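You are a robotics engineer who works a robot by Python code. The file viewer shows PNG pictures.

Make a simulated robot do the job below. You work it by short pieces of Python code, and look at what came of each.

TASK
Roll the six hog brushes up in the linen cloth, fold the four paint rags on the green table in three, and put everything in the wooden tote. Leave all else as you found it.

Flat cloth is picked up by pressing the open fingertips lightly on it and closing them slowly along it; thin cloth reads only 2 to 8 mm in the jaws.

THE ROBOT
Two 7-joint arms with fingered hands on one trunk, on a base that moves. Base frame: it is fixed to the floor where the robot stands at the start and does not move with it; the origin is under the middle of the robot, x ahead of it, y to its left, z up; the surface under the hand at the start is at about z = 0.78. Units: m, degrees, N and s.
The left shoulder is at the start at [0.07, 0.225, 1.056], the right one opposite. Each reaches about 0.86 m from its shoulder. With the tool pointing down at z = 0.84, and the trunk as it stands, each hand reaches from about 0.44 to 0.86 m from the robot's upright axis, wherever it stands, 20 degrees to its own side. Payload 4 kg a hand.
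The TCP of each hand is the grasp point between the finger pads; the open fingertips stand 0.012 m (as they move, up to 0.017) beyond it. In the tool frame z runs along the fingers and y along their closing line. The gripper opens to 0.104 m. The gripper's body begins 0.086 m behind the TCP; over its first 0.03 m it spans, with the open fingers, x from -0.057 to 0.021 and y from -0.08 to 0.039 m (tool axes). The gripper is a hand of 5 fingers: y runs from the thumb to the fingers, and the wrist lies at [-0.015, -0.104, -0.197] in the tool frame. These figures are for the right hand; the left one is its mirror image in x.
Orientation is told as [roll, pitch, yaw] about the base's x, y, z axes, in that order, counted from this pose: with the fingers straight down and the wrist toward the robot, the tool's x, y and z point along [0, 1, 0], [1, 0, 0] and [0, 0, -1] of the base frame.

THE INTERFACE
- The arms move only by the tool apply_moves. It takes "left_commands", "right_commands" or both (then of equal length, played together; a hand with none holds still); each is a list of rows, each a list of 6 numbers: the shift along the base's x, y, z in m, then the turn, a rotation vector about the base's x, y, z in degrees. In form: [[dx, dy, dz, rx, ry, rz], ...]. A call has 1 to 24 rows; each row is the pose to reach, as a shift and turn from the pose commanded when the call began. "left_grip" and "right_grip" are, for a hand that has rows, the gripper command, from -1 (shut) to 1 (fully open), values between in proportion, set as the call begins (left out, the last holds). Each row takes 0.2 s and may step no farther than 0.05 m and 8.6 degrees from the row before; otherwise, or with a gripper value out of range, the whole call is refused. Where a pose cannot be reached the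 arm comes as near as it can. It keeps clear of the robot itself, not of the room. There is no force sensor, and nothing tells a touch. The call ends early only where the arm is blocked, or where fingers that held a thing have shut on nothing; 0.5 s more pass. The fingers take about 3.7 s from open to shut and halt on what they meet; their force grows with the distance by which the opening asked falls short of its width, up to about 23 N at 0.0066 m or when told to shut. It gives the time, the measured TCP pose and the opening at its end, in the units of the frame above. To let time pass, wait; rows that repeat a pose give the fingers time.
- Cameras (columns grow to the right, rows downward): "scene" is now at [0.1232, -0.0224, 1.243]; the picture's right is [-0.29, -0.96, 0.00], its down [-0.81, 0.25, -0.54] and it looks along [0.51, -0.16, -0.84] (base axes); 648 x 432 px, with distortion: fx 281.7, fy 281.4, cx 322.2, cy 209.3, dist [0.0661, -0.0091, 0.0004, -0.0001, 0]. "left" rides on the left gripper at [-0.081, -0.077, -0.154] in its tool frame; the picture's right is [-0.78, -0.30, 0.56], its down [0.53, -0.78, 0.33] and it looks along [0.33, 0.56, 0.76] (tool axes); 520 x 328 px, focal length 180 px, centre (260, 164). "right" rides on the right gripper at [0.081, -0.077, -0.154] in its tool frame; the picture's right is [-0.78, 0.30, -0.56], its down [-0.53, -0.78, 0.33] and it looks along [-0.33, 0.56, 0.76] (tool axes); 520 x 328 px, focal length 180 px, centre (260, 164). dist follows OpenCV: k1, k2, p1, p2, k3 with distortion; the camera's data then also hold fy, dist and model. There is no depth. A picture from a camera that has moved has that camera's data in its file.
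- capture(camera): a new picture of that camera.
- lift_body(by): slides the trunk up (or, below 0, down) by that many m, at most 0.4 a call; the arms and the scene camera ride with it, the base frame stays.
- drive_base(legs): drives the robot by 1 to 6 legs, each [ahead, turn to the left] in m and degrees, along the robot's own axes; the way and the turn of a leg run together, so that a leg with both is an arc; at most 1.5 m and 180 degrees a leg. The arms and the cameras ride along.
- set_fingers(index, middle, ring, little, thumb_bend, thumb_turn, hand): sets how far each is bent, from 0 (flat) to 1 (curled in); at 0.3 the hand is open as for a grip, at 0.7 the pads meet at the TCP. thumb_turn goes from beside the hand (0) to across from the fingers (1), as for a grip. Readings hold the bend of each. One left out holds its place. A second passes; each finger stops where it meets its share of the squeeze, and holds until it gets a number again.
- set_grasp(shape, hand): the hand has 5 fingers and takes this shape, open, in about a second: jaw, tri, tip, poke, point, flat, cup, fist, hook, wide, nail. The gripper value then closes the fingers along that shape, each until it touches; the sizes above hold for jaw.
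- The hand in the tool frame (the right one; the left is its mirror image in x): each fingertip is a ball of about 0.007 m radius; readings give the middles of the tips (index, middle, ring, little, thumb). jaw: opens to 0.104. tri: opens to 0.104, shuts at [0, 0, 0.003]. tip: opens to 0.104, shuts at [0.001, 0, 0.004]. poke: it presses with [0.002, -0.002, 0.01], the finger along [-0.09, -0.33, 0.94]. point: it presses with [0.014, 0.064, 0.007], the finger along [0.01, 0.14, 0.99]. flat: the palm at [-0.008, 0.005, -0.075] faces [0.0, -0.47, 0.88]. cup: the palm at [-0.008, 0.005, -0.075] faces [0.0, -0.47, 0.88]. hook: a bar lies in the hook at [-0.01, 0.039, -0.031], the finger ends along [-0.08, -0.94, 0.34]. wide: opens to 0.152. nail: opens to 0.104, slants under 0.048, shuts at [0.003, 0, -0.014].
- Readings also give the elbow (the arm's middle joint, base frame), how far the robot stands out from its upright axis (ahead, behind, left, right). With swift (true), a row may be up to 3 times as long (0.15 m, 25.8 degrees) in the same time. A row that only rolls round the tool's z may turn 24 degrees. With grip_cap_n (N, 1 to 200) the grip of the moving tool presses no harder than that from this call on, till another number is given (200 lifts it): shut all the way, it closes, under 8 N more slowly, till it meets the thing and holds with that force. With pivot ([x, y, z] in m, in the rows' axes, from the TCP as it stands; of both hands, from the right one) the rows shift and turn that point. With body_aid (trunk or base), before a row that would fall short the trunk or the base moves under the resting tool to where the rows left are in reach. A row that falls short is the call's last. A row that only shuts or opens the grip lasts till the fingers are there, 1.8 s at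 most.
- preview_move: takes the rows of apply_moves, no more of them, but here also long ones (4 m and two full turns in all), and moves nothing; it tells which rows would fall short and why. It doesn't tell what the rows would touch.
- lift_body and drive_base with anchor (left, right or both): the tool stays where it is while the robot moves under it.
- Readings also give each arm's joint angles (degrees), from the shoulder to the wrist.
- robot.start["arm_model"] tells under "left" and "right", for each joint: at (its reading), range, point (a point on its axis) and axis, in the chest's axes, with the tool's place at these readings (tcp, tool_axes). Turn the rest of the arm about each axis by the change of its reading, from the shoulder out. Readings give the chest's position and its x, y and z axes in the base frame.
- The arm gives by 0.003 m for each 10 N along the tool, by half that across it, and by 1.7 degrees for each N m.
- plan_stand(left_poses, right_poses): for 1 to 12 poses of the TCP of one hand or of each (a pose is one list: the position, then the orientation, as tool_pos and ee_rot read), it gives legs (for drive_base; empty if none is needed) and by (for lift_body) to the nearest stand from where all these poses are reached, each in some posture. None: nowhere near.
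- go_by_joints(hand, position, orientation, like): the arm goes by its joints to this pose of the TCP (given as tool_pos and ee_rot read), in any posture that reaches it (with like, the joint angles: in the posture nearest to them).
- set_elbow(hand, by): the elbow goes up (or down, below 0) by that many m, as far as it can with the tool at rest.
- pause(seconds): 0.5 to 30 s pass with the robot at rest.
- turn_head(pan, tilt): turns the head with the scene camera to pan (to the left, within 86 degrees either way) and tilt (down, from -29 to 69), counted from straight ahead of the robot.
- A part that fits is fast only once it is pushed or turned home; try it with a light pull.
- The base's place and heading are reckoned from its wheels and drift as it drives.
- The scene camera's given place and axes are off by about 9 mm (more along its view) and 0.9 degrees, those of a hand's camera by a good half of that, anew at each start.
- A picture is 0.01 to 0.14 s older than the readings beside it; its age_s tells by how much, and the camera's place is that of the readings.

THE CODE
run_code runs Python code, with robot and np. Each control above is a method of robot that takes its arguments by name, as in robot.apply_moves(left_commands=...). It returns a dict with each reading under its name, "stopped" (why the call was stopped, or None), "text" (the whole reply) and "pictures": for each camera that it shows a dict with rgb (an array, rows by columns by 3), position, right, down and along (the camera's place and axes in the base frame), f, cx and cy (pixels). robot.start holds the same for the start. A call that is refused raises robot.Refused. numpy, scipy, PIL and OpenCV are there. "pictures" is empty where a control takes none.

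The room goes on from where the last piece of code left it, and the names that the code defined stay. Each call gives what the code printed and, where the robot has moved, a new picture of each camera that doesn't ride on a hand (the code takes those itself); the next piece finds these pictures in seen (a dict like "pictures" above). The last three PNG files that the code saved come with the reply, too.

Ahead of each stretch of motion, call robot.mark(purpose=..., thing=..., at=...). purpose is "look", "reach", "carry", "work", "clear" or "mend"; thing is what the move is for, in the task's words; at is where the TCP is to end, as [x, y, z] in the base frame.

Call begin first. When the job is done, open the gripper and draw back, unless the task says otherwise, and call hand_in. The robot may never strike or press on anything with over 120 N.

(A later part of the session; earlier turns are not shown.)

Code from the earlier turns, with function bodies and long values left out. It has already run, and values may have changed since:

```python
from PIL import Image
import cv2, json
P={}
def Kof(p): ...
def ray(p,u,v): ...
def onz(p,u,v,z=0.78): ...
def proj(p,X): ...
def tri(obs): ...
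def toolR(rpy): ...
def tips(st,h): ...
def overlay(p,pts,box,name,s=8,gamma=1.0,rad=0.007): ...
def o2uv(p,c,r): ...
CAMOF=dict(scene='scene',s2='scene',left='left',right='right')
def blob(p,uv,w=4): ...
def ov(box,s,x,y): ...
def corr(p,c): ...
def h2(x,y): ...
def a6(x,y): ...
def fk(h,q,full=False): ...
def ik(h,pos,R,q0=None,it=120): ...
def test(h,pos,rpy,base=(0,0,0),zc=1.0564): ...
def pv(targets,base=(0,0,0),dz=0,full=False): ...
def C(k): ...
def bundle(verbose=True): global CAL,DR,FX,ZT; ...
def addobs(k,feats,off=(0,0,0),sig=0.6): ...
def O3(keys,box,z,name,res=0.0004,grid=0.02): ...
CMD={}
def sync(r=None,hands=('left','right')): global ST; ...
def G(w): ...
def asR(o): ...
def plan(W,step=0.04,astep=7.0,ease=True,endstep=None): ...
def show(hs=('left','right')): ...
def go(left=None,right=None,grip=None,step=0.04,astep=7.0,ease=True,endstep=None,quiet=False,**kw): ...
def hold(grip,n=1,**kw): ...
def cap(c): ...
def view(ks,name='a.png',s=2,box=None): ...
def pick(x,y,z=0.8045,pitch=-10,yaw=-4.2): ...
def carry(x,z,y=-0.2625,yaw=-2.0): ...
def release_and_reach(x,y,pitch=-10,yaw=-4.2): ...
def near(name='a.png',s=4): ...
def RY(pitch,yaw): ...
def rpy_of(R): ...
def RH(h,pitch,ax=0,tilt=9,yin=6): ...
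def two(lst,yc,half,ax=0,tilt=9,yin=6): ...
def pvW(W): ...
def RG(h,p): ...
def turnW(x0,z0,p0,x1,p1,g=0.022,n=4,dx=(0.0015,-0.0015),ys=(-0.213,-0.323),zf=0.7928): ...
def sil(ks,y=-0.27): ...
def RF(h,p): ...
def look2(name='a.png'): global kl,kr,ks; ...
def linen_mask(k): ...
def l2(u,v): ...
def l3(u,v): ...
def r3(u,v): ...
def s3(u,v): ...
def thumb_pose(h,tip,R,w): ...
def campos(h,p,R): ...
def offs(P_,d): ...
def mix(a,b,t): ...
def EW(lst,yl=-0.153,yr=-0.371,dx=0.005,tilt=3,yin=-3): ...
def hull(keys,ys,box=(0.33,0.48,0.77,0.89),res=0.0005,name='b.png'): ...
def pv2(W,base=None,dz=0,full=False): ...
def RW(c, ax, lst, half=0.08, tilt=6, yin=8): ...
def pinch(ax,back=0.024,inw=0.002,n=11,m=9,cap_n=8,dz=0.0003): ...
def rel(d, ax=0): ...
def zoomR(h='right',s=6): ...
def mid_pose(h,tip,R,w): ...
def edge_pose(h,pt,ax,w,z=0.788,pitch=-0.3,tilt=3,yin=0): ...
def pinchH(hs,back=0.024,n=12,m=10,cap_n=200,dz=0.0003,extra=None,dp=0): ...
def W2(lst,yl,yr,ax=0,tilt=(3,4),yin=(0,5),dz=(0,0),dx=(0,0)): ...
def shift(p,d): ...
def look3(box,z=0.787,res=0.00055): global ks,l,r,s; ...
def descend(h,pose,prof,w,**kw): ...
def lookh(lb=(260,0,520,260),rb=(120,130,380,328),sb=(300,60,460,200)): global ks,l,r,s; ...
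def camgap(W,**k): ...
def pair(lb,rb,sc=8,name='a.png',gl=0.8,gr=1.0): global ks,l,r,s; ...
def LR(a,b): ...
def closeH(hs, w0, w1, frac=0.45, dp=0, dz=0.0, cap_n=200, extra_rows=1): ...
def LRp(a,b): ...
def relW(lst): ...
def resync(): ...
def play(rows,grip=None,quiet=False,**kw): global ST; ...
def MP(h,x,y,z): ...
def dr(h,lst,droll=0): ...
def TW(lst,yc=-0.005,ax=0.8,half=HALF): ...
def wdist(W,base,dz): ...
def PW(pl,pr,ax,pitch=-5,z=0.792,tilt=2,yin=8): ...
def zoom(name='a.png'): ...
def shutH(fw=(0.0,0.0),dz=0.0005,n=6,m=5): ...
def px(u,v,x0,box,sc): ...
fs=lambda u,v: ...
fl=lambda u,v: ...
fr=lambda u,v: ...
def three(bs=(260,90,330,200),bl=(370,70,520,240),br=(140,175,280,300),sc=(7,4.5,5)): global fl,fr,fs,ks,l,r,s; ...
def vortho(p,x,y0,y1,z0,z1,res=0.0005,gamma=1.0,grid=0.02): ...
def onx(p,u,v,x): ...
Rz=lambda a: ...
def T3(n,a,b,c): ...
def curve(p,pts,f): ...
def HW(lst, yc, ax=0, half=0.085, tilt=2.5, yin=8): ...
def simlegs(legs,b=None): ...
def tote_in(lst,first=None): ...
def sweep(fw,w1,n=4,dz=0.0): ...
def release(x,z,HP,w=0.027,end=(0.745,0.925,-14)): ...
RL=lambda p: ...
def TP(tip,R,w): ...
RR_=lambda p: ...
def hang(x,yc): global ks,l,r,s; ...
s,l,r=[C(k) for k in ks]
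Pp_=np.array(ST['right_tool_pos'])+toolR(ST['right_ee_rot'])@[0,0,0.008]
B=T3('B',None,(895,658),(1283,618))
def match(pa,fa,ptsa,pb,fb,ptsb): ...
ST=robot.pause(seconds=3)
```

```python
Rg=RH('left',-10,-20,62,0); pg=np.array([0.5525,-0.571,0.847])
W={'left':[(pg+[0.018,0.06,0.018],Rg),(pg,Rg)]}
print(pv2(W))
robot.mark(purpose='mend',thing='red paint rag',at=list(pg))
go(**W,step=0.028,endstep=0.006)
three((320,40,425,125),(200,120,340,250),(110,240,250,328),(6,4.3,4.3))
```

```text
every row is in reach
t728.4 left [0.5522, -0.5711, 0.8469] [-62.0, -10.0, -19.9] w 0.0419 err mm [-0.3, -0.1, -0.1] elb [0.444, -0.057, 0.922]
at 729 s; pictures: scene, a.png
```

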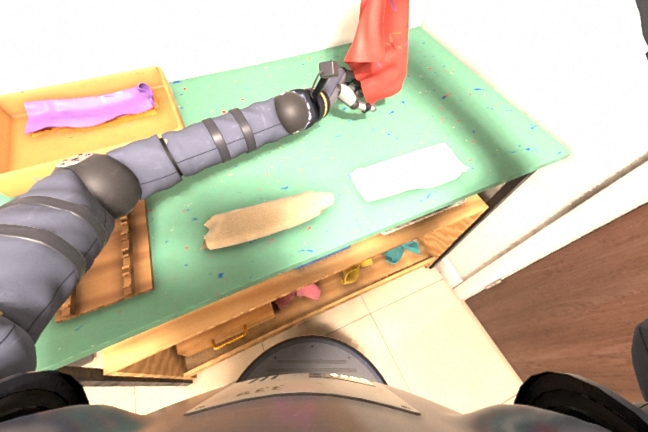

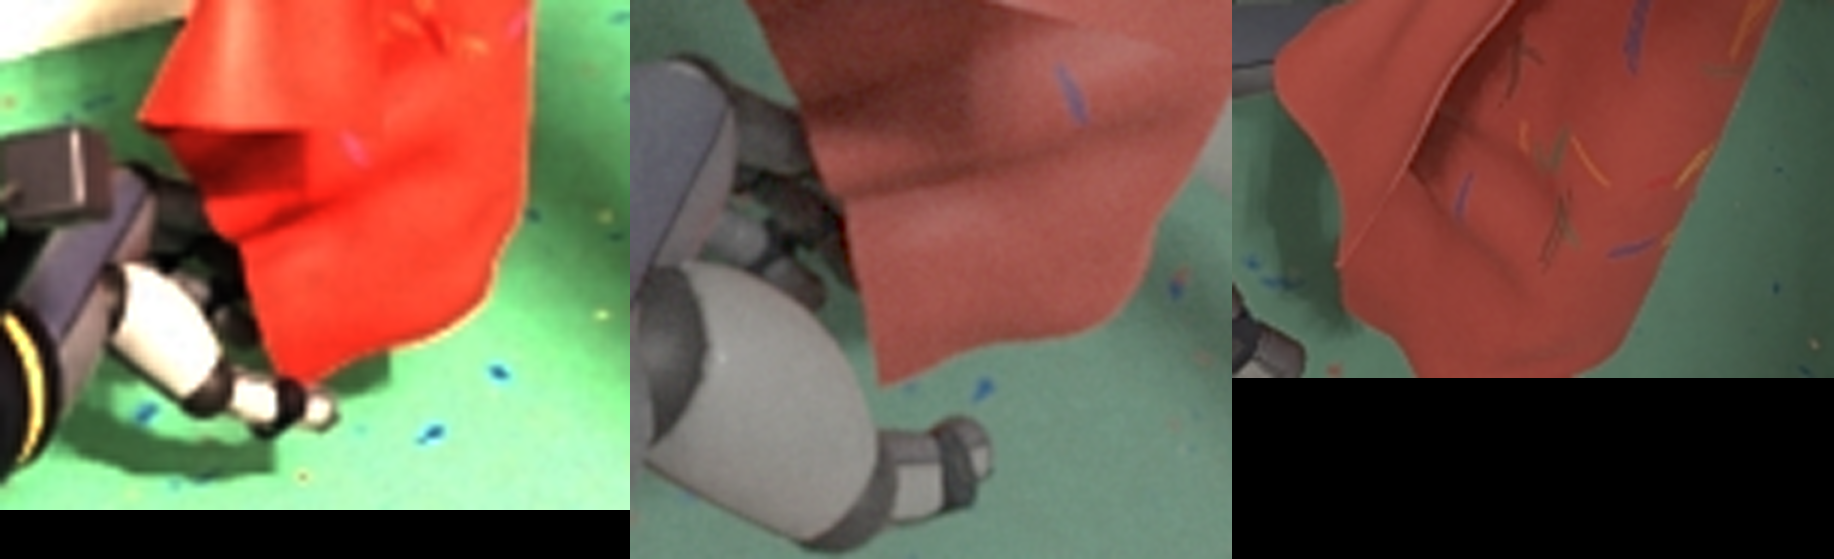

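```python
robot.mark(purpose='mend',thing='red paint rag',at=[0.55,-0.46,1.14])
play({'left':np.zeros((8,6))},{'left':-1},grip_cap_n=200)
print(np.array(ST['left_fingertips'])[[0,1,4]].tolist())
W={'left':[([0.55,-0.47,0.90],RH('left',-12,-18,52,0)),([0.545,-0.42,1.01],RH('left',-20,-15,30,0))],
   'right':[([0.565,-0.61,1.10],RH('right',-30,5,3,0)),([0.56,-0.65,1.04],RH('right',-25,0,12,0))]}
g=camgap(W,step=0.025); print(pv2(W),g.min(1),g.max(1))
go(**W,step=0.025)
ks=[cap('scene'),cap('left'),cap('right')]; s,l,r=[C(k) for k in ks]; view(ks[1:],'b.png',1.7)
```

```text
t732.5 left [0.5524, -0.571, 0.8472] [-62.0, -10.0, -19.8] w 0.0 err mm [-0.1, 0.0, 0.2] elb [0.444, -0.056, 0.922]
[[-0.007, 0.0064, 0.0055], [0.0129, -0.0007, 0.0031], [0.0006, -0.0037, 0.0039]]
every row is in reach [0.224 0.226] [0.271 0.275]
t735.3 left [0.5444, -0.4202, 1.0104] [-30.0, -20.0, -15.0] w 0.0 err mm [-0.6, -0.2, 0.4] elb [0.481, 0.029, 1.078]
t735.3 right [0.5599, -0.6504, 1.0394] [11.9, -24.9, 0.1] w 0.0 err mm [-0.1, -0.4, -0.6] elb [0.109, -0.694, 1.025]
at 736 s; pictures: scene, b.png
```

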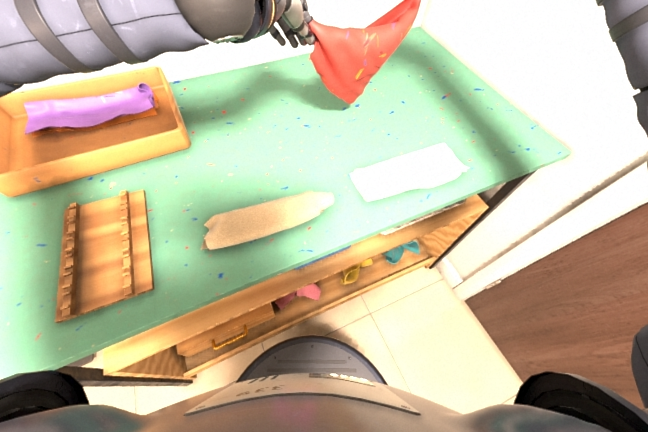

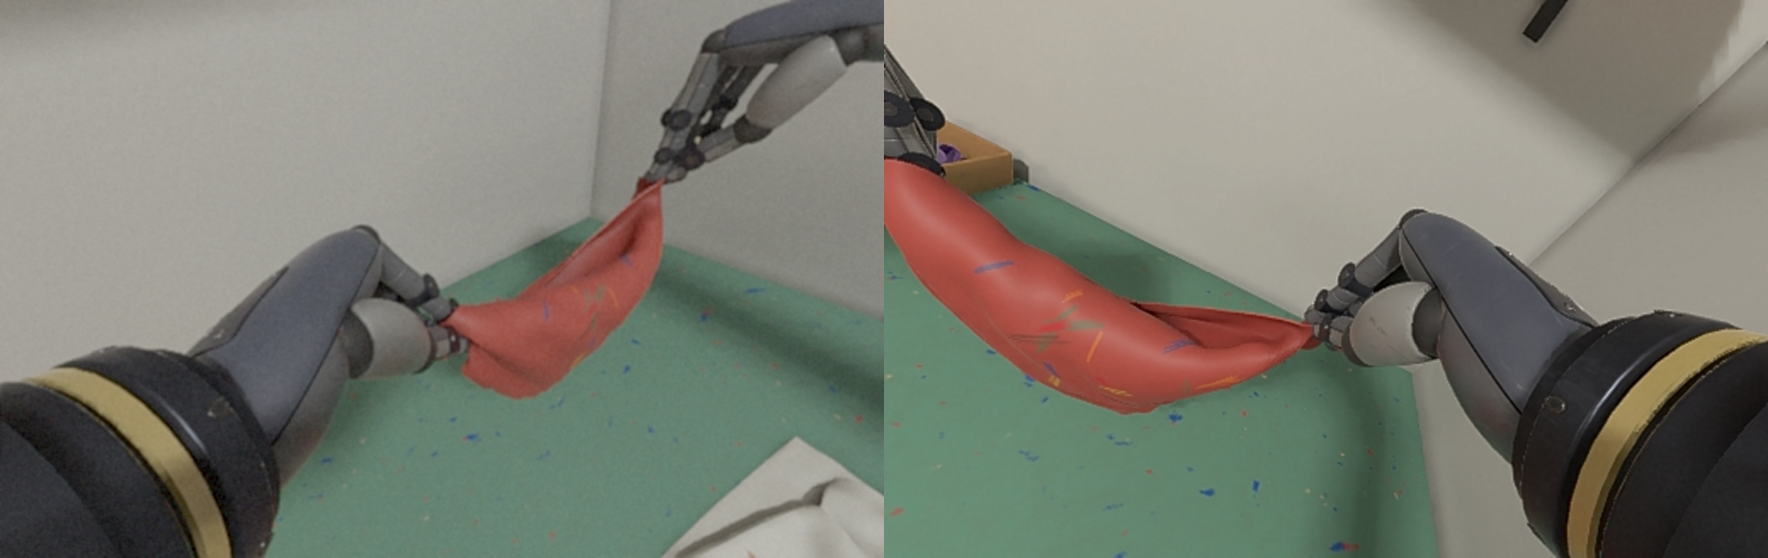

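```python
W={'left':[([0.545,-0.45,1.14],RH('left',-30,-15,8,0))],'right':[([0.555,-0.545,0.925],RH('right',-15,0,40,0))]}
g=camgap(W,step=0.025); print(pv2(W),g.min(1),g.max(1))
robot.mark(purpose='mend',thing='red paint rag',at=[0.545,-0.45,1.14])
go(**W,step=0.025,quiet=True)
p,R=CMD['right']
go(right=[(p+[0,-0.008,0.003],R),([0.545,-0.62,0.95],RH('right',-12,0,55,0))],grip={'right':G(0.045)},step=0.012)
ks=[cap('scene'),cap('left'),cap('right')]; s,l,r=[C(k) for k in ks]; view(ks[1:],'b.png',1.7)
```

```text
every row is in reach [0.186 0.188] [0.214 0.235]
t741.6 right [0.545, -0.6197, 0.9505] [54.8, -12.2, 0.1] w 0.0451 err mm [0.0, 0.3, 0.5] elb [0.146, -0.659, 0.971]
at 742 s; pictures: scene, b.png
```

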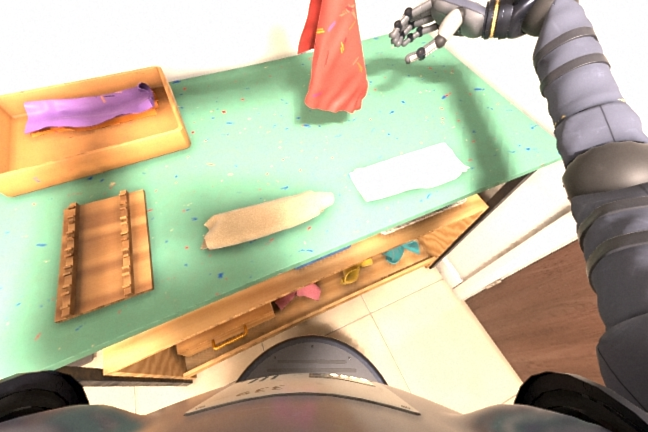

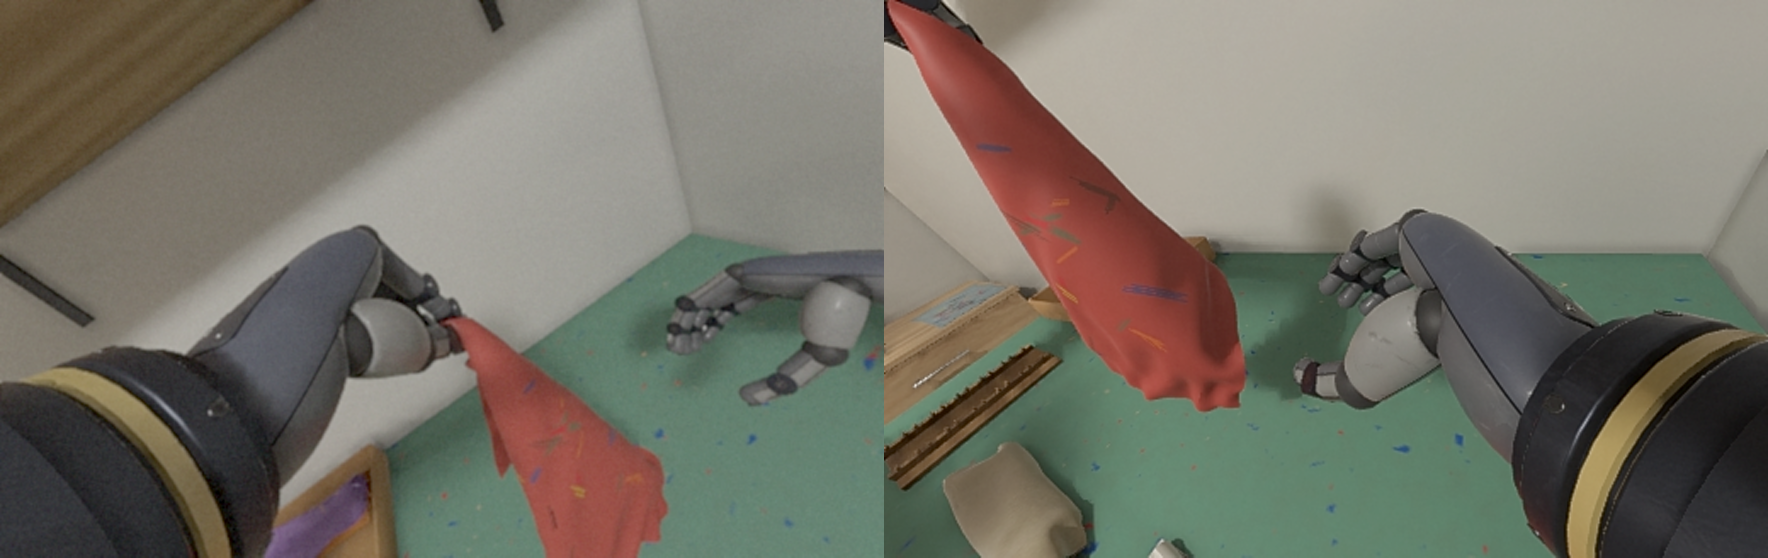

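```python
ST=robot.pause(seconds=4)
three((285,0,385,125),(255,170,405,328),(0,0,230,260),(6,4.2,2.8))
```

```text
at 750 s; pictures: scene, a.png
```

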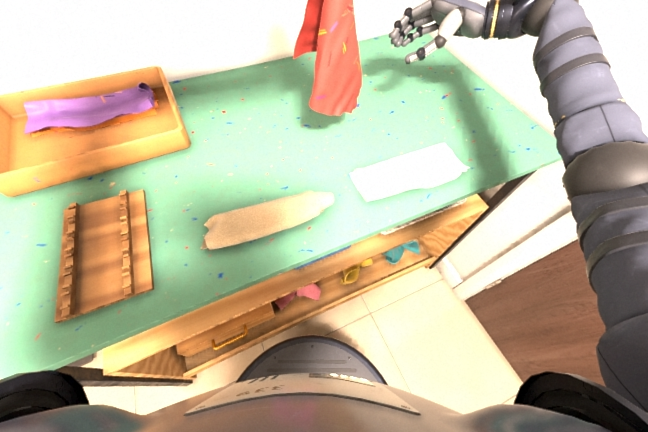

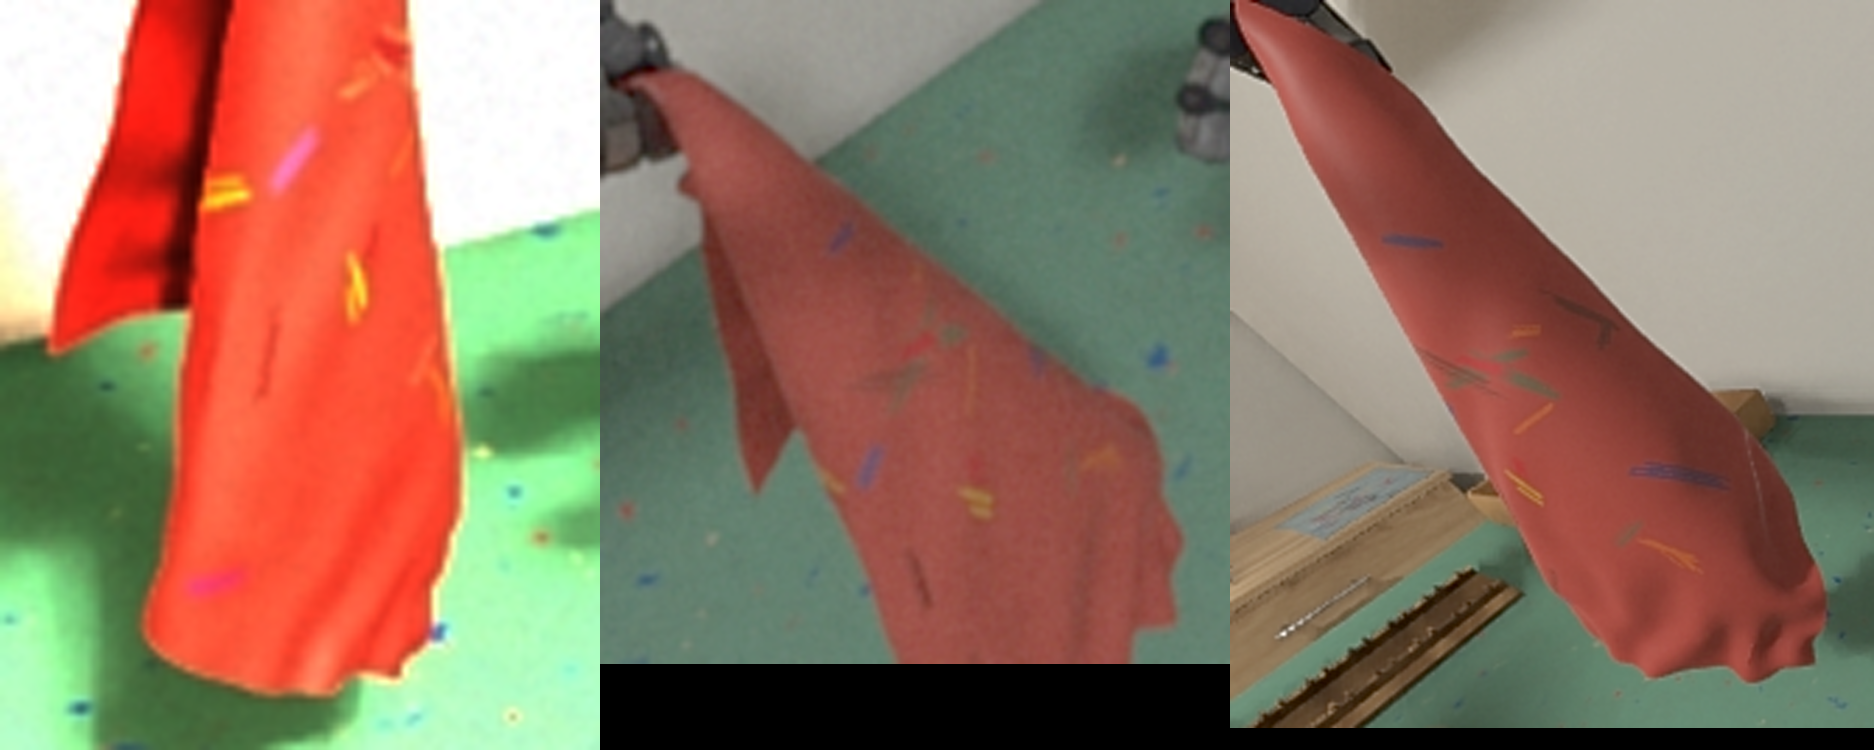

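```python
Pp_=np.array(ST['left_tool_pos'])+toolR(ST['left_ee_rot'])@[0,0,0.004]; print(Pp_)
T3('corner',(52,352),(757,492),None)
T3('blue',(295,160),(870,468),None); T3('yel',(353,285),(977,503),(1525,487)); T3('blk',(268,355),(920,580),None); T3('yel2',(225,192),(830,480),None); T3('A?',(400,675),(1176,626),(1815,664))
print('edge'); match(l,fl,[(745,455),(735,380),(720,300),(705,220)],s,fs,[(52,352),(65,260),(105,160),(120,70),(130,0)])
print('bottom'); match(l,fl,[(775,462),(792,432)],s,fs,[(52,352),(95,335),(130,315),(188,308)])
```

```text
[ 0.5464588  -0.45154764  1.13686357]
corner [ 0.56  -0.396  0.97 ] 0.176 [array([0.2, 0.2]), array([-0.3, -0.1])]
blue [ 0.506 -0.443  1.037] 0.108 [array([0.1, 0.1]), array([-0.2, -0. ])]
yel [ 0.5   -0.46   1.006] 0.139 [array([0.3, 0.2]), array([-0.7, -0.6]), array([-0.3,  0.4])]
blk [ 0.499 -0.435  0.994] 0.151 [array([0.2, 0.1]), array([-0.3, -0.1])]
yel2 [ 0.516 -0.43   1.027] 0.116 [array([0.6, 0.5]), array([-1. , -0.3])]
A? [ 0.518 -0.502  0.848] 0.295 [array([-1.4,  2.6]), array([ -2.4, -11.7]), array([-5.7,  4.6])]
edge
(745, 455) [ 0.565 -0.401  0.983] 0.163 0.2
(735, 380) [ 0.564 -0.417  1.019] 0.124 0.0
(720, 300) [ 0.576 -0.429  1.041] 0.103 0.0
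(705, 220) [ 0.612 -0.441  1.034] 0.123 7.7
bottom
(775, 462) [ 0.566 -0.407  0.968] 0.175 0.0
(792, 432) [ 0.573 -0.417  0.965] 0.177 0.0
at 750 s; pictures: none, as the robot has not moved
```

```python
print([x for x in ST['text'].split('\n') if 'allow' in x or 'joint angles' in x])
for pos in ([0.47,-0.42,1.13],[0.42,-0.40,1.12],[0.50,-0.33,1.12]):
  for pit,tl in ((-30,8),(0,0),(15,-10)):
    W={'left':[mix(CMD['left'],(np.array(pos),RH('left',pit,-50,tl,0)),1)]+[(pos,RH('left',pit,a,tl,0)) for a in (-80,-110,-130,-150,-170)]}
    print(pos,pit,tl,pv2(W)[:130])
```

```text
['left_joint angles: [112.2, 14.6, -82.5, 93.2, 45.6, -90.7, 85.7]', 'right_joint angles: [68.7, 29.3, -38.5, 45.9, 112.6, -72.6, -11.7]']
[0.47, -0.42, 1.13] -30 8 left hand would fall short: row 5, 6 (row 5: joint 6 at its end (1 is at the shoulder); short by 0.0 m and 3.0 degrees; no clear p
[0.47, -0.42, 1.13] 0 0 left hand would fall short: row 6 (row 6: joint 6 at its end (1 is at the shoulder); short by 0.0 m and 12.0 degrees; the last pos
[0.47, -0.42, 1.13] 15 -10 every row is in reach
[0.42, -0.4, 1.12] -30 8 left hand would fall short: row 6 (row 6: joint 5, 6 at its end (1 is at the shoulder); short by 0.0 m and 8.0 degrees; the last p
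[0.42, -0.4, 1.12] 0 0 every row is in reach
[0.42, -0.4, 1.12] 15 -10 every row is in reach
[0.5, -0.33, 1.12] -30 8 left hand would fall short: row 6 (row 6: joint 5, 6 at its end (1 is at the shoulder); short by 0.0 m and 20.0 degrees; no clear 
[0.5, -0.33, 1.12] 0 0 every row is in reach
[0.5, -0.33, 1.12] 15 -10 every row is in reach
at 750 s; pictures: scene
```

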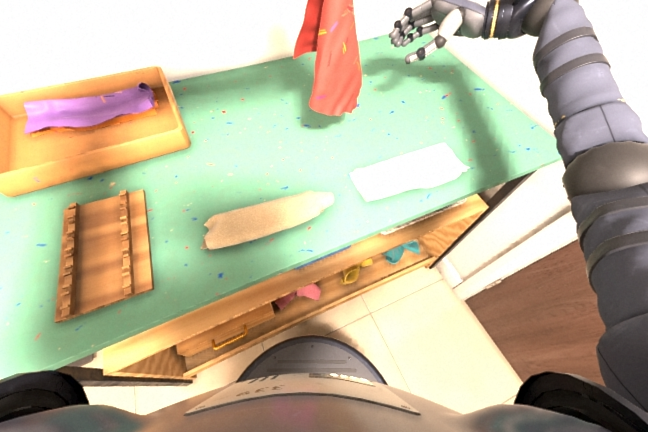

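```python
W={'left':[([0.52,-0.44,1.135],RH('left',-18,-55,4,0)),([0.49,-0.425,1.13],RH('left',-6,-105,1,0)),([0.48,-0.42,1.13],RH('left',0,-150,0,0))],
   'right':[mix(CMD['right'],(np.array([0.51,-0.60,0.965]),RH('right',-5,20,55,0)),t) for t in (0.3,0.7,1)]}
print(pv2(W),camgap(W).min(1))
robot.mark(purpose='mend',thing='red paint rag',at=[0.48,-0.42,1.13])
go(**W,astep=6.5)
ST=robot.pause(seconds=5)
ks=[cap('scene'),cap('left'),cap('right')]; s,l,r=[C(k) for k in ks]; view(ks[1:],'b.png',1.7)
```

```text
every row is in reach [0.294 0.246]
t755.0 left [0.4801, -0.4208, 1.1299] [-0.1, -0.1, -149.9] w 0.0 err mm [0.1, -0.8, -0.1] elb [0.413, -0.162, 1.182]
t755.0 right [0.5099, -0.6002, 0.9649] [55.2, -5.2, 19.9] w 0.0451 err mm [-0.1, -0.2, -0.1] elb [0.21, -0.616, 1.048]
at 760 s; pictures: scene, b.png
```

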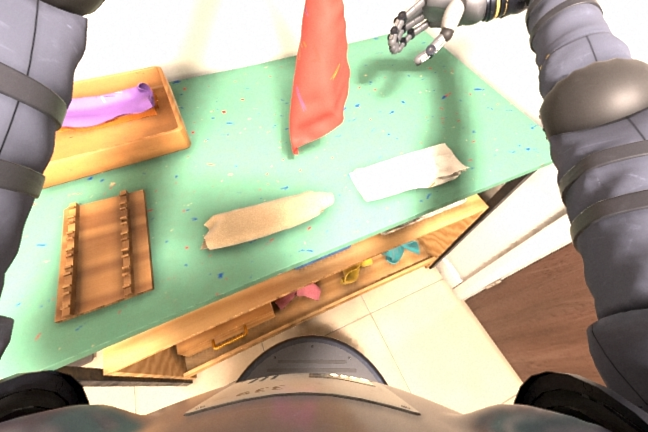

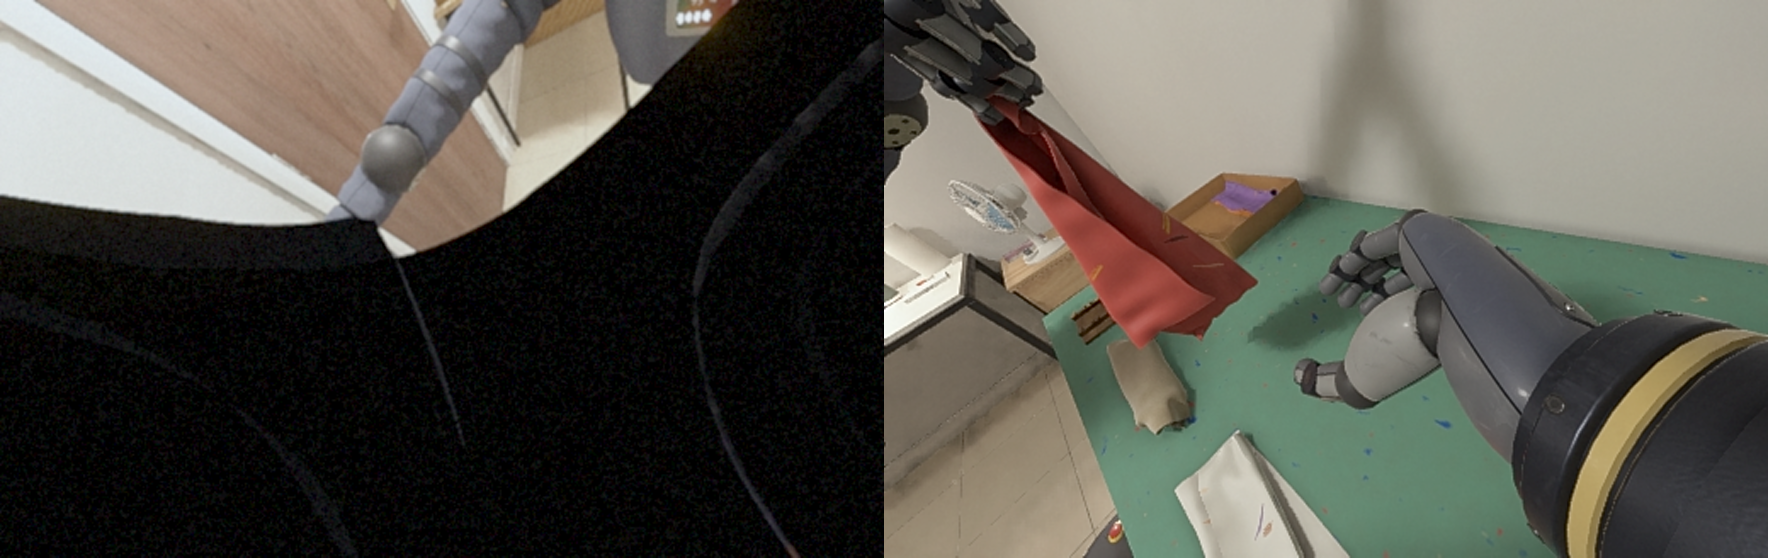

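```python
ks=[cap('scene'),cap('left'),cap('right')]; s,l,r=[C(k) for k in ks]
A_=overlay(s,[],(275,0,375,170),None,6,2.0); B_=overlay(r,[],(40,40,240,220),None,5.6,0.8)
H=max(A_.shape[0],B_.shape[0]); Image.fromarray(np.hstack([np.pad(i,((0,H-i.shape[0]),(0,0),(0,0))) for i in (A_,B_)])).save('a.png')
fs=lambda u,v:(s,*px(u,v,0,(275,0),6)); fr=lambda u,v:(r,*px(u,v,600,(40,40),5.6))
Pp_=np.array(ST['left_tool_pos'])+toolR(ST['left_ee_rot'])@[0,0,0.004]; print(ST['left_joint angles'],r['position'])
```

```text
[109.5, -3.3, -63.2, 27.0, 117.4, -114.4, -73.7] [ 0.44728545 -0.71335035  1.11455113]
at 763 s; pictures: a.png
```

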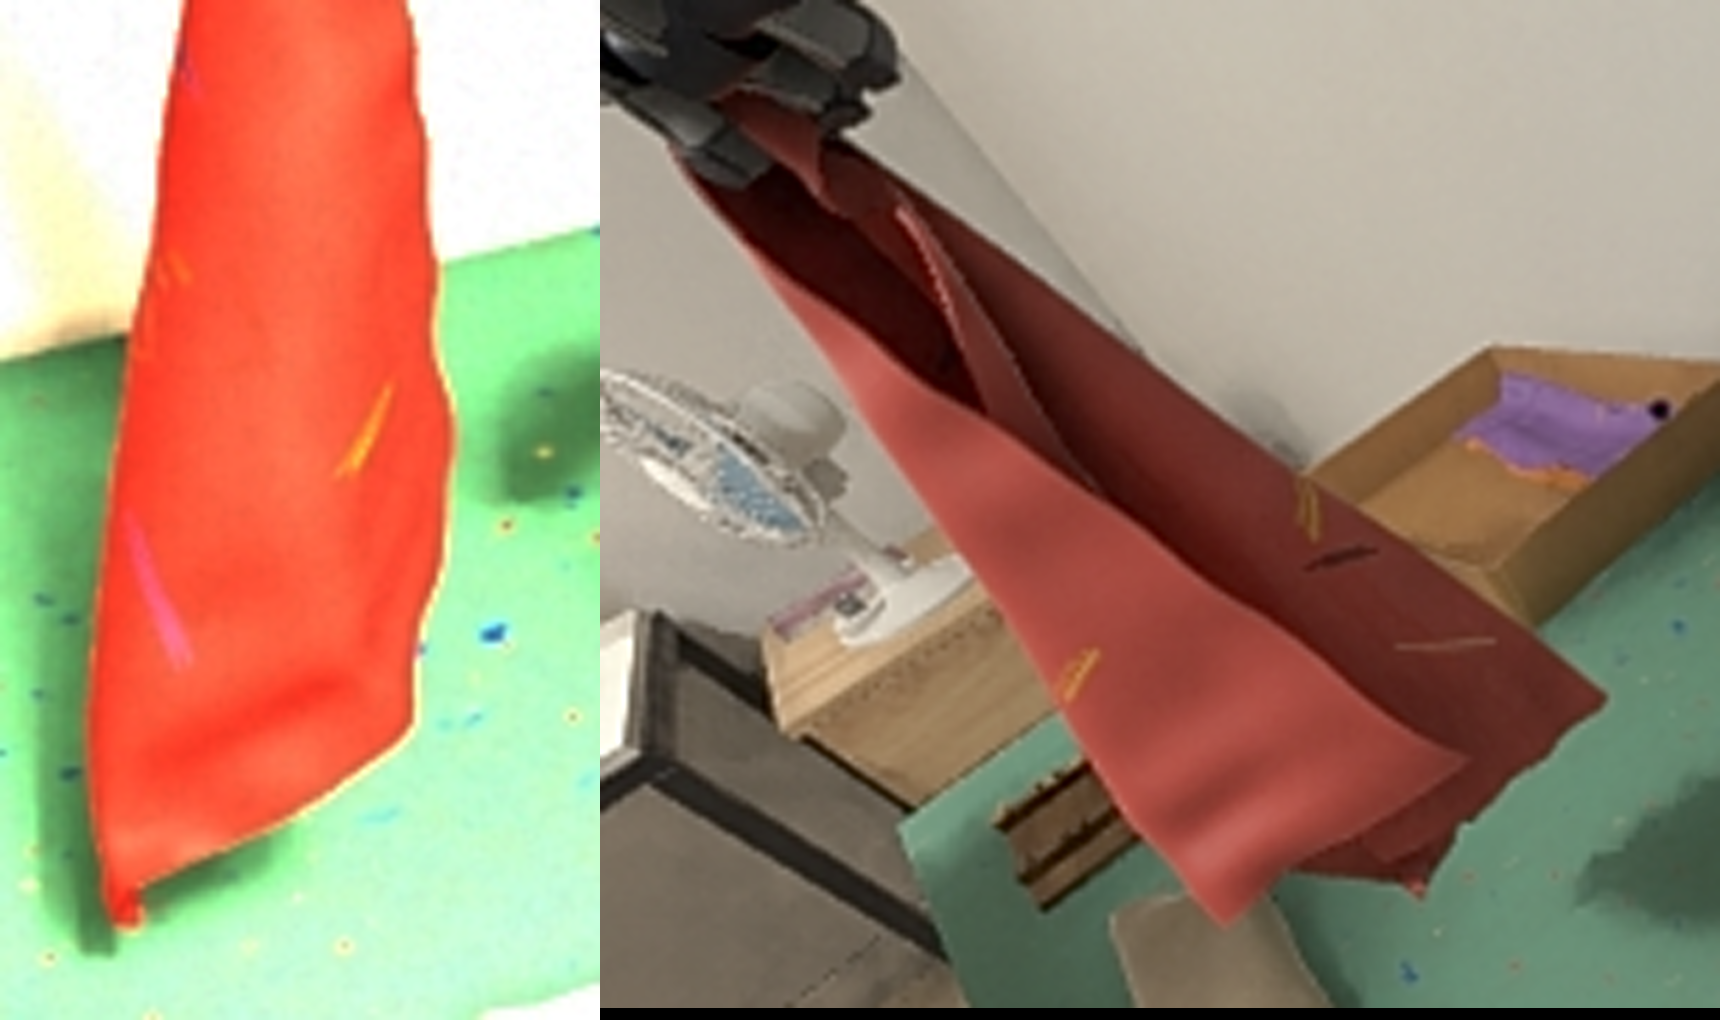

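```python
im=np.array(Image.open('a.png'))[:,:600].copy()
for n,q,col in (('B',(1468,760),(0,0,255)),('fold',(1228,925),(0,255,255)),('e1',(1230,590),(0,0,0)),('e2',(985,415),(255,0,255)),('c2',(1607,700),(0,128,0))):
    w_=ray(*fr(*q)); o=np.array(r['position']); out=[]
    for d in np.arange(0.22,0.42,0.02):
        X=o+d*w_/np.linalg.norm(w_); uv=((proj(s,X)[0]-[275,0]+0.5)*6-0.5).astype(int)
        cv2.circle(im,tuple(int(k) for k in uv),3,col,-1); cv2.putText(im,'%d'%round(d*100),(int(uv[0])+3,int(uv[1])),0,0.45,col,1); out.append((round(d,2),X.round(3).tolist(),round(float(np.linalg.norm(X-Pp_)),3)))
    print(n,out[1:8])
Image.fromarray(im).save('b.png')
T3('yel',(368,435),None,(1078,675)); T3('A',(125,930),None,(1423,897))
```

```text
B [(np.float64(0.24), [0.485, -0.517, 0.982], 0.174), (np.float64(0.26), [0.488, -0.5, 0.971], 0.175), (np.float64(0.28), [0.491, -0.484, 0.96], 0.178), (np.float64(0.3), [0.494, -0.468, 0.949], 0.184), (np.float64(0.32), [0.497, -0.451, 0.938], 0.192), (np.float64(0.34), [0.501, -0.435, 0.927], 0.201), (np.float64(0.36), [0.504, -0.419, 0.916], 0.212)]
fold [(np.float64(0.24), [0.43, -0.511, 0.987], 0.173), (np.float64(0.26), [0.428, -0.494, 0.976], 0.175), (np.float64(0.28), [0.427, -0.477, 0.966], 0.178), (np.float64(0.3), [0.425, -0.46, 0.955], 0.184), (np.float64(0.32), [0.424, -0.443, 0.945], 0.191), (np.float64(0.34), [0.422, -0.426, 0.934], 0.201), (np.float64(0.36), [0.421, -0.41, 0.923], 0.211)]
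e1 [(np.float64(0.24), [0.475, -0.49, 1.032], 0.117), (np.float64(0.26), [0.477, -0.471, 1.026], 0.113), (np.float64(0.28), [0.48, -0.452, 1.019], 0.112), (np.float64(0.3), [0.482, -0.434, 1.012], 0.115), (np.float64(0.32), [0.484, -0.415, 1.005], 0.121), (np.float64(0.34), [0.487, -0.396, 0.998], 0.13), (np.float64(0.36), [0.489, -0.378, 0.991], 0.141)]
e2 [(np.float64(0.24), [0.466, -0.477, 1.077], 0.076), (np.float64(0.26), [0.467, -0.457, 1.074], 0.065), (np.float64(0.28), [0.469, -0.438, 1.071], 0.059), (np.float64(0.3), [0.47, -0.418, 1.068], 0.059), (np.float64(0.32), [0.472, -0.398, 1.065], 0.065), (np.float64(0.34), [0.473, -0.378, 1.062], 0.077), (np.float64(0.36), [0.475, -0.359, 1.059], 0.091)]
c2 [(np.float64(0.24), [0.515, -0.529, 0.977], 0.188), (np.float64(0.26), [0.521, -0.514, 0.965], 0.19), (np.float64(0.28), [0.527, -0.498, 0.954], 0.195), (np.float64(0.3), [0.532, -0.483, 0.942], 0.201), (np.float64(0.32), [0.538, -0.468, 0.931], 0.209), (np.float64(0.34), [0.544, -0.452, 0.919], 0.219), (np.float64(0.36), [0.55, -0.437, 0.908], 0.23)]
yel [ 0.444 -0.417  1.01 ] 0.122 [array([-0.3, -0.6]), array([0. , 0.6])]
A [ 0.468 -0.354  0.838] 0.296 [array([0.2, 0.2]), array([ 0. , -0.3])]
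at 763 s; pictures: b.png
```

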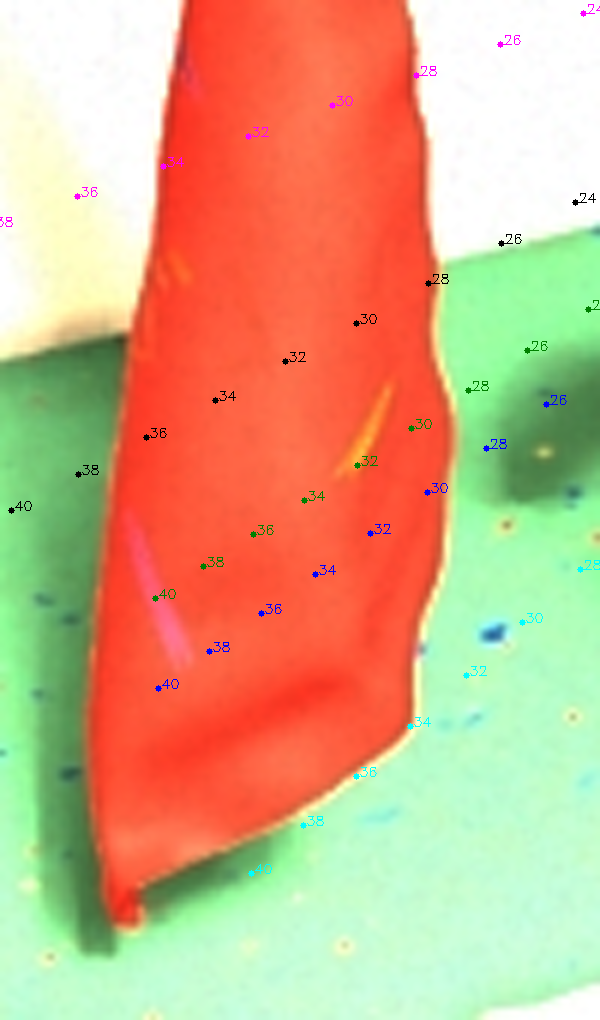

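```python
Rg=RH('right',-5,36,60,0); pg=np.array([0.4765,-0.4615,0.968])
W={'right':[(pg+[0.04,-0.045,0.005],Rg),(pg,Rg)]}
print(pv2(W))
robot.mark(purpose='mend',thing='red paint rag',at=list(pg))
go(**W,step=0.025,endstep=0.006)
ks=[cap('scene'),cap('left'),cap('right')]; s,l,r=[C(k) for k in ks]
A_=overlay(s,[],(280,0,420,170),None,5,2.0); B_=overlay(r,[],(100,60,340,280),None,3.9,0.7)
H=max(A_.shape[0],B_.shape[0]); Image.fromarray(np.hstack([np.pad(i,((0,H-i.shape[0]),(0,0),(0,0))) for i in (A_,B_)])).save('a.png')
```

```text
right hand would fall short: row 1 (row 1: the arm is stretched; short by 0.072 m and 14.0 degrees; another posture of the arm reaches the last pose; with body_aid the robot looks for a place from which the rows are in reach)
NOTE ['right hand out of reach, approached as far as the arm can: row 1 (row 1: the arm is stretched; short by 0.011 m and 3.0 degrees)']
t763.5 right [0.5099, -0.5955, 0.966] [55.2, -5.2, 20.8] w 0.0451 err mm [0.0, 0.0, 0.0] elb [0.214, -0.611, 1.052]
at 764 s; pictures: scene, a.png
```

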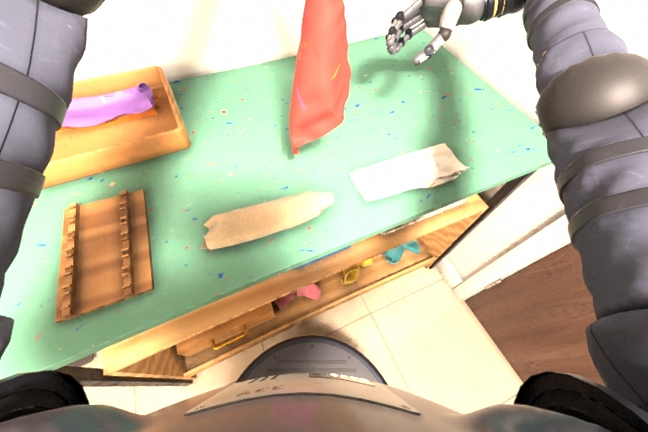

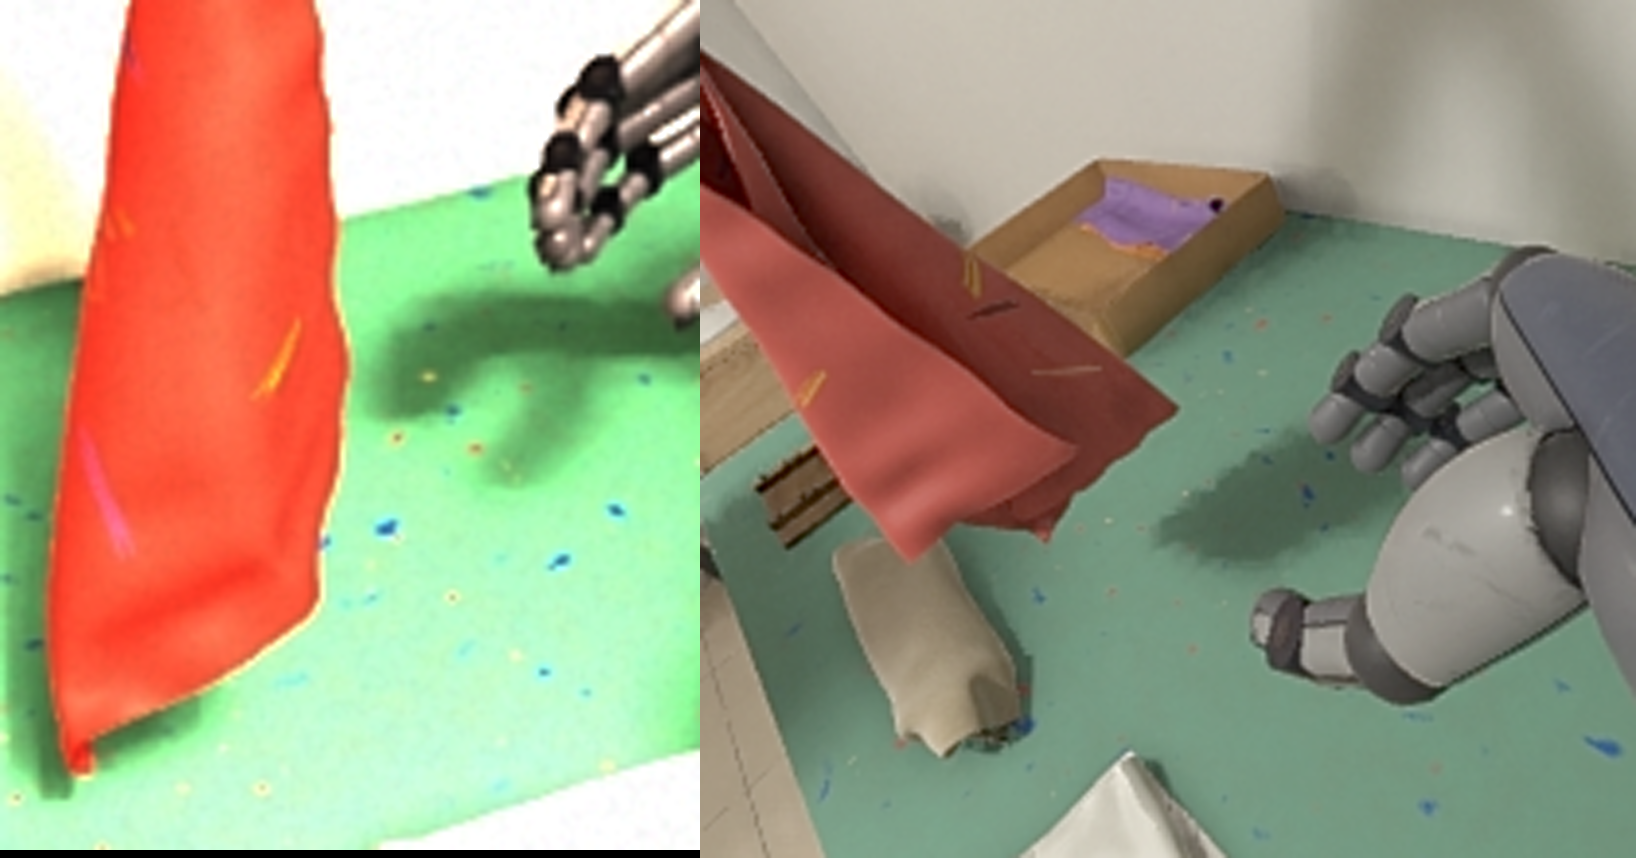

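```python
print(ST['right_joint angles'],[j['range'] for j in robot.start['arm_model']['right']['joints']] if 'joints' in robot.start['arm_model']['right'] else robot.start['arm_model']['right'].keys())
def pvpath(W,**k):
    rows=plan(W,**k); n=len(next(iter(rows.values()))); idx=np.unique(np.linspace(0,n-1,min(n,24)).round().astype(int))
    return robot.preview_move(**{h+'_commands':rows[h][idx].tolist() for h in rows})['text'].split('\n')[0][:220]
for pit,ax_,tl in ((-5,20,55),(-15,25,50),(-15,36,40),(-25,36,50),(-5,30,35),(-20,20,60)):
    Rg=RH('right',pit,ax_,tl,0); W={'right':[(pg+[0.025,-0.05,0.005],Rg),(pg,Rg)]}
    print(pit,ax_,tl,pvpath(W,step=0.025))
```

```text
[85.4, 15.9, -43.0, 11.0, 110.9, -100.8, -27.9] dict_keys(['at', 'range', 'point', 'axis', 'slides', 'tcp', 'tool_axes'])
-5 20 55 every row is in reach
-15 25 50 every row is in reach
-15 36 40 every row is in reach
-25 36 50 every row is in reach
-5 30 35 every row is in reach
-20 20 60 every row is in reach
at 768 s; pictures: scene
```

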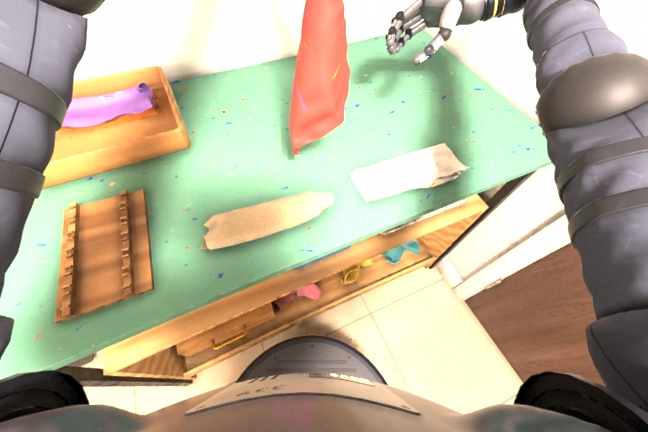

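```python
Rg=RH('right',-15,33,48,0); pg=np.array([0.477,-0.4615,0.969])
W={'right':[(pg+[0.027,-0.047,0.005],Rg),(pg,Rg)]}
o=pvpath(W,step=0.025,endstep=0.006); print(o)
robot.mark(purpose='mend',thing='red paint rag',at=list(pg))
if o.startswith('every'): go(**W,step=0.025,endstep=0.006)
ks=[cap('scene'),cap('left'),cap('right')]; s,l,r=[C(k) for k in ks]
A_=overlay(s,[],(280,0,420,170),None,5,2.0); B_=overlay(r,[],(100,60,340,280),None,3.9,0.7)
H=max(A_.shape[0],B_.shape[0]); Image.fromarray(np.hstack([np.pad(i,((0,H-i.shape[0]),(0,0),(0,0))) for i in (A_,B_)])).save('a.png')
```

```text
every row is in reach
t774.1 right [0.4761, -0.4618, 0.9688] [48.1, -14.7, 32.8] w 0.0451 err mm [-0.9, -0.3, -0.2] elb [0.16, -0.64, 0.952]
at 774 s; pictures: scene, a.png
```

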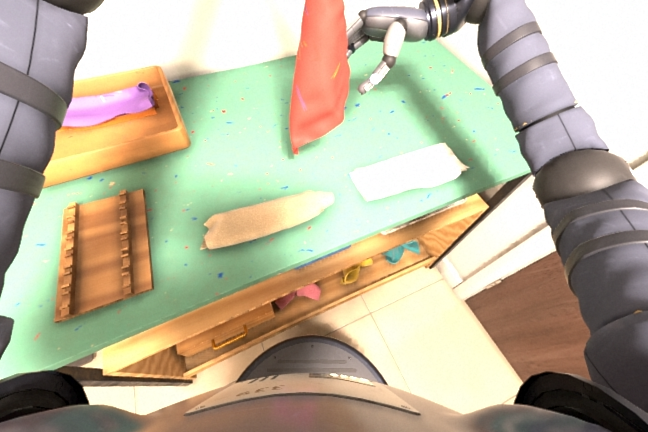

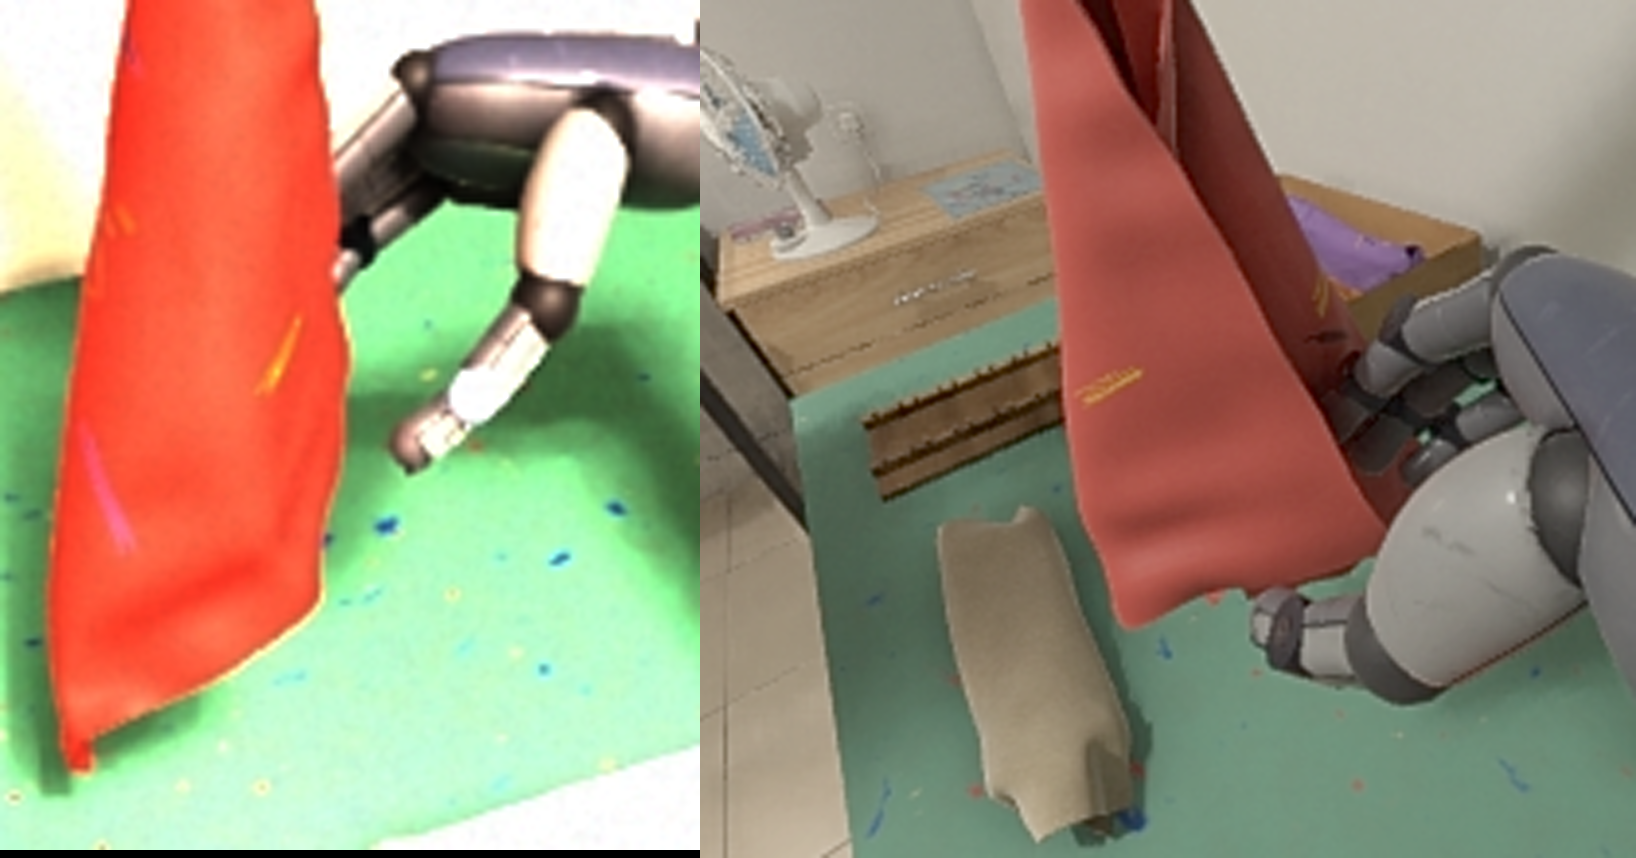

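```python
prev=[k for k in P if CAMOF.get(k)=='right'][-2]
B,e=tri([(C(prev),100+(1075-700)/3.9,60+452/3.9),(r,100+(1403-700)/3.9,60+552/3.9)]); print(B.round(3),e)
F,e=tri([(C(prev),100+(915-700)/3.9,60+560/3.9),(r,100+(1130-700)/3.9,60+628/3.9)]); print(F.round(3),e)
Rr_=toolR(ST['right_ee_rot']); print('B in tool',((B-ST['right_tool_pos'])@Rr_).round(3),'fold',((F-ST['right_tool_pos'])@Rr_).round(3))
```

```text
[ 0.491 -0.478  0.957] [array([ 0. , -0.3]), array([-0.1,  0.4])]
[ 0.423 -0.424  0.932] [array([-0.2,  0.3]), array([ 0.3, -0.4])]
B in tool [-0.024  0.    -0.008] fold [ 0.019 -0.033  0.065]
at 774 s; pictures: none, as the robot has not moved
```

```python
robot.mark(purpose='mend',thing='red paint rag',at=[0.54,-0.56,1.075])
n=9; t=np.clip(np.arange(1,n+1)/4,0,1)[:,None]
play({'right':np.c_[t*[0.002,-0.003,0],np.zeros((n,3))]},{'right':-1},grip_cap_n=200)
print(np.array(ST['right_fingertips'])[[0,1,4]].tolist())
W={'left':[([0.485,-0.412,1.125],RH('left',-3,-115,0,0)),([0.50,-0.395,1.105],RH('left',-10,-60,0,0)),([0.53,-0.385,1.085],RH('left',-22,-8,0,0))],
   'right':[([0.487,-0.50,0.985],RH('right',-17,25,40,0)),([0.505,-0.54,1.025],RH('right',-20,12,22,0)),([0.525,-0.57,1.085],RH('right',-22,4,0,0))]}
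g=camgap(W,astep=7.5); print(pvpath(W,astep=7.5),g.min(1),g.max(1))
```

```text
t778.6 right [0.479, -0.465, 0.9684] [48.1, -14.7, 32.9] w 0.0 err mm [0.0, -0.5, -0.6] elb [0.163, -0.638, 0.954]
[[0.006, 0.0051, 0.0054], [-0.0071, 0.002, 0.0052], [0.0017, -0.0079, 0.0038]]
every row is in reach [0.051 0.164] [0.337 0.185]
at 779 s; pictures: scene
```

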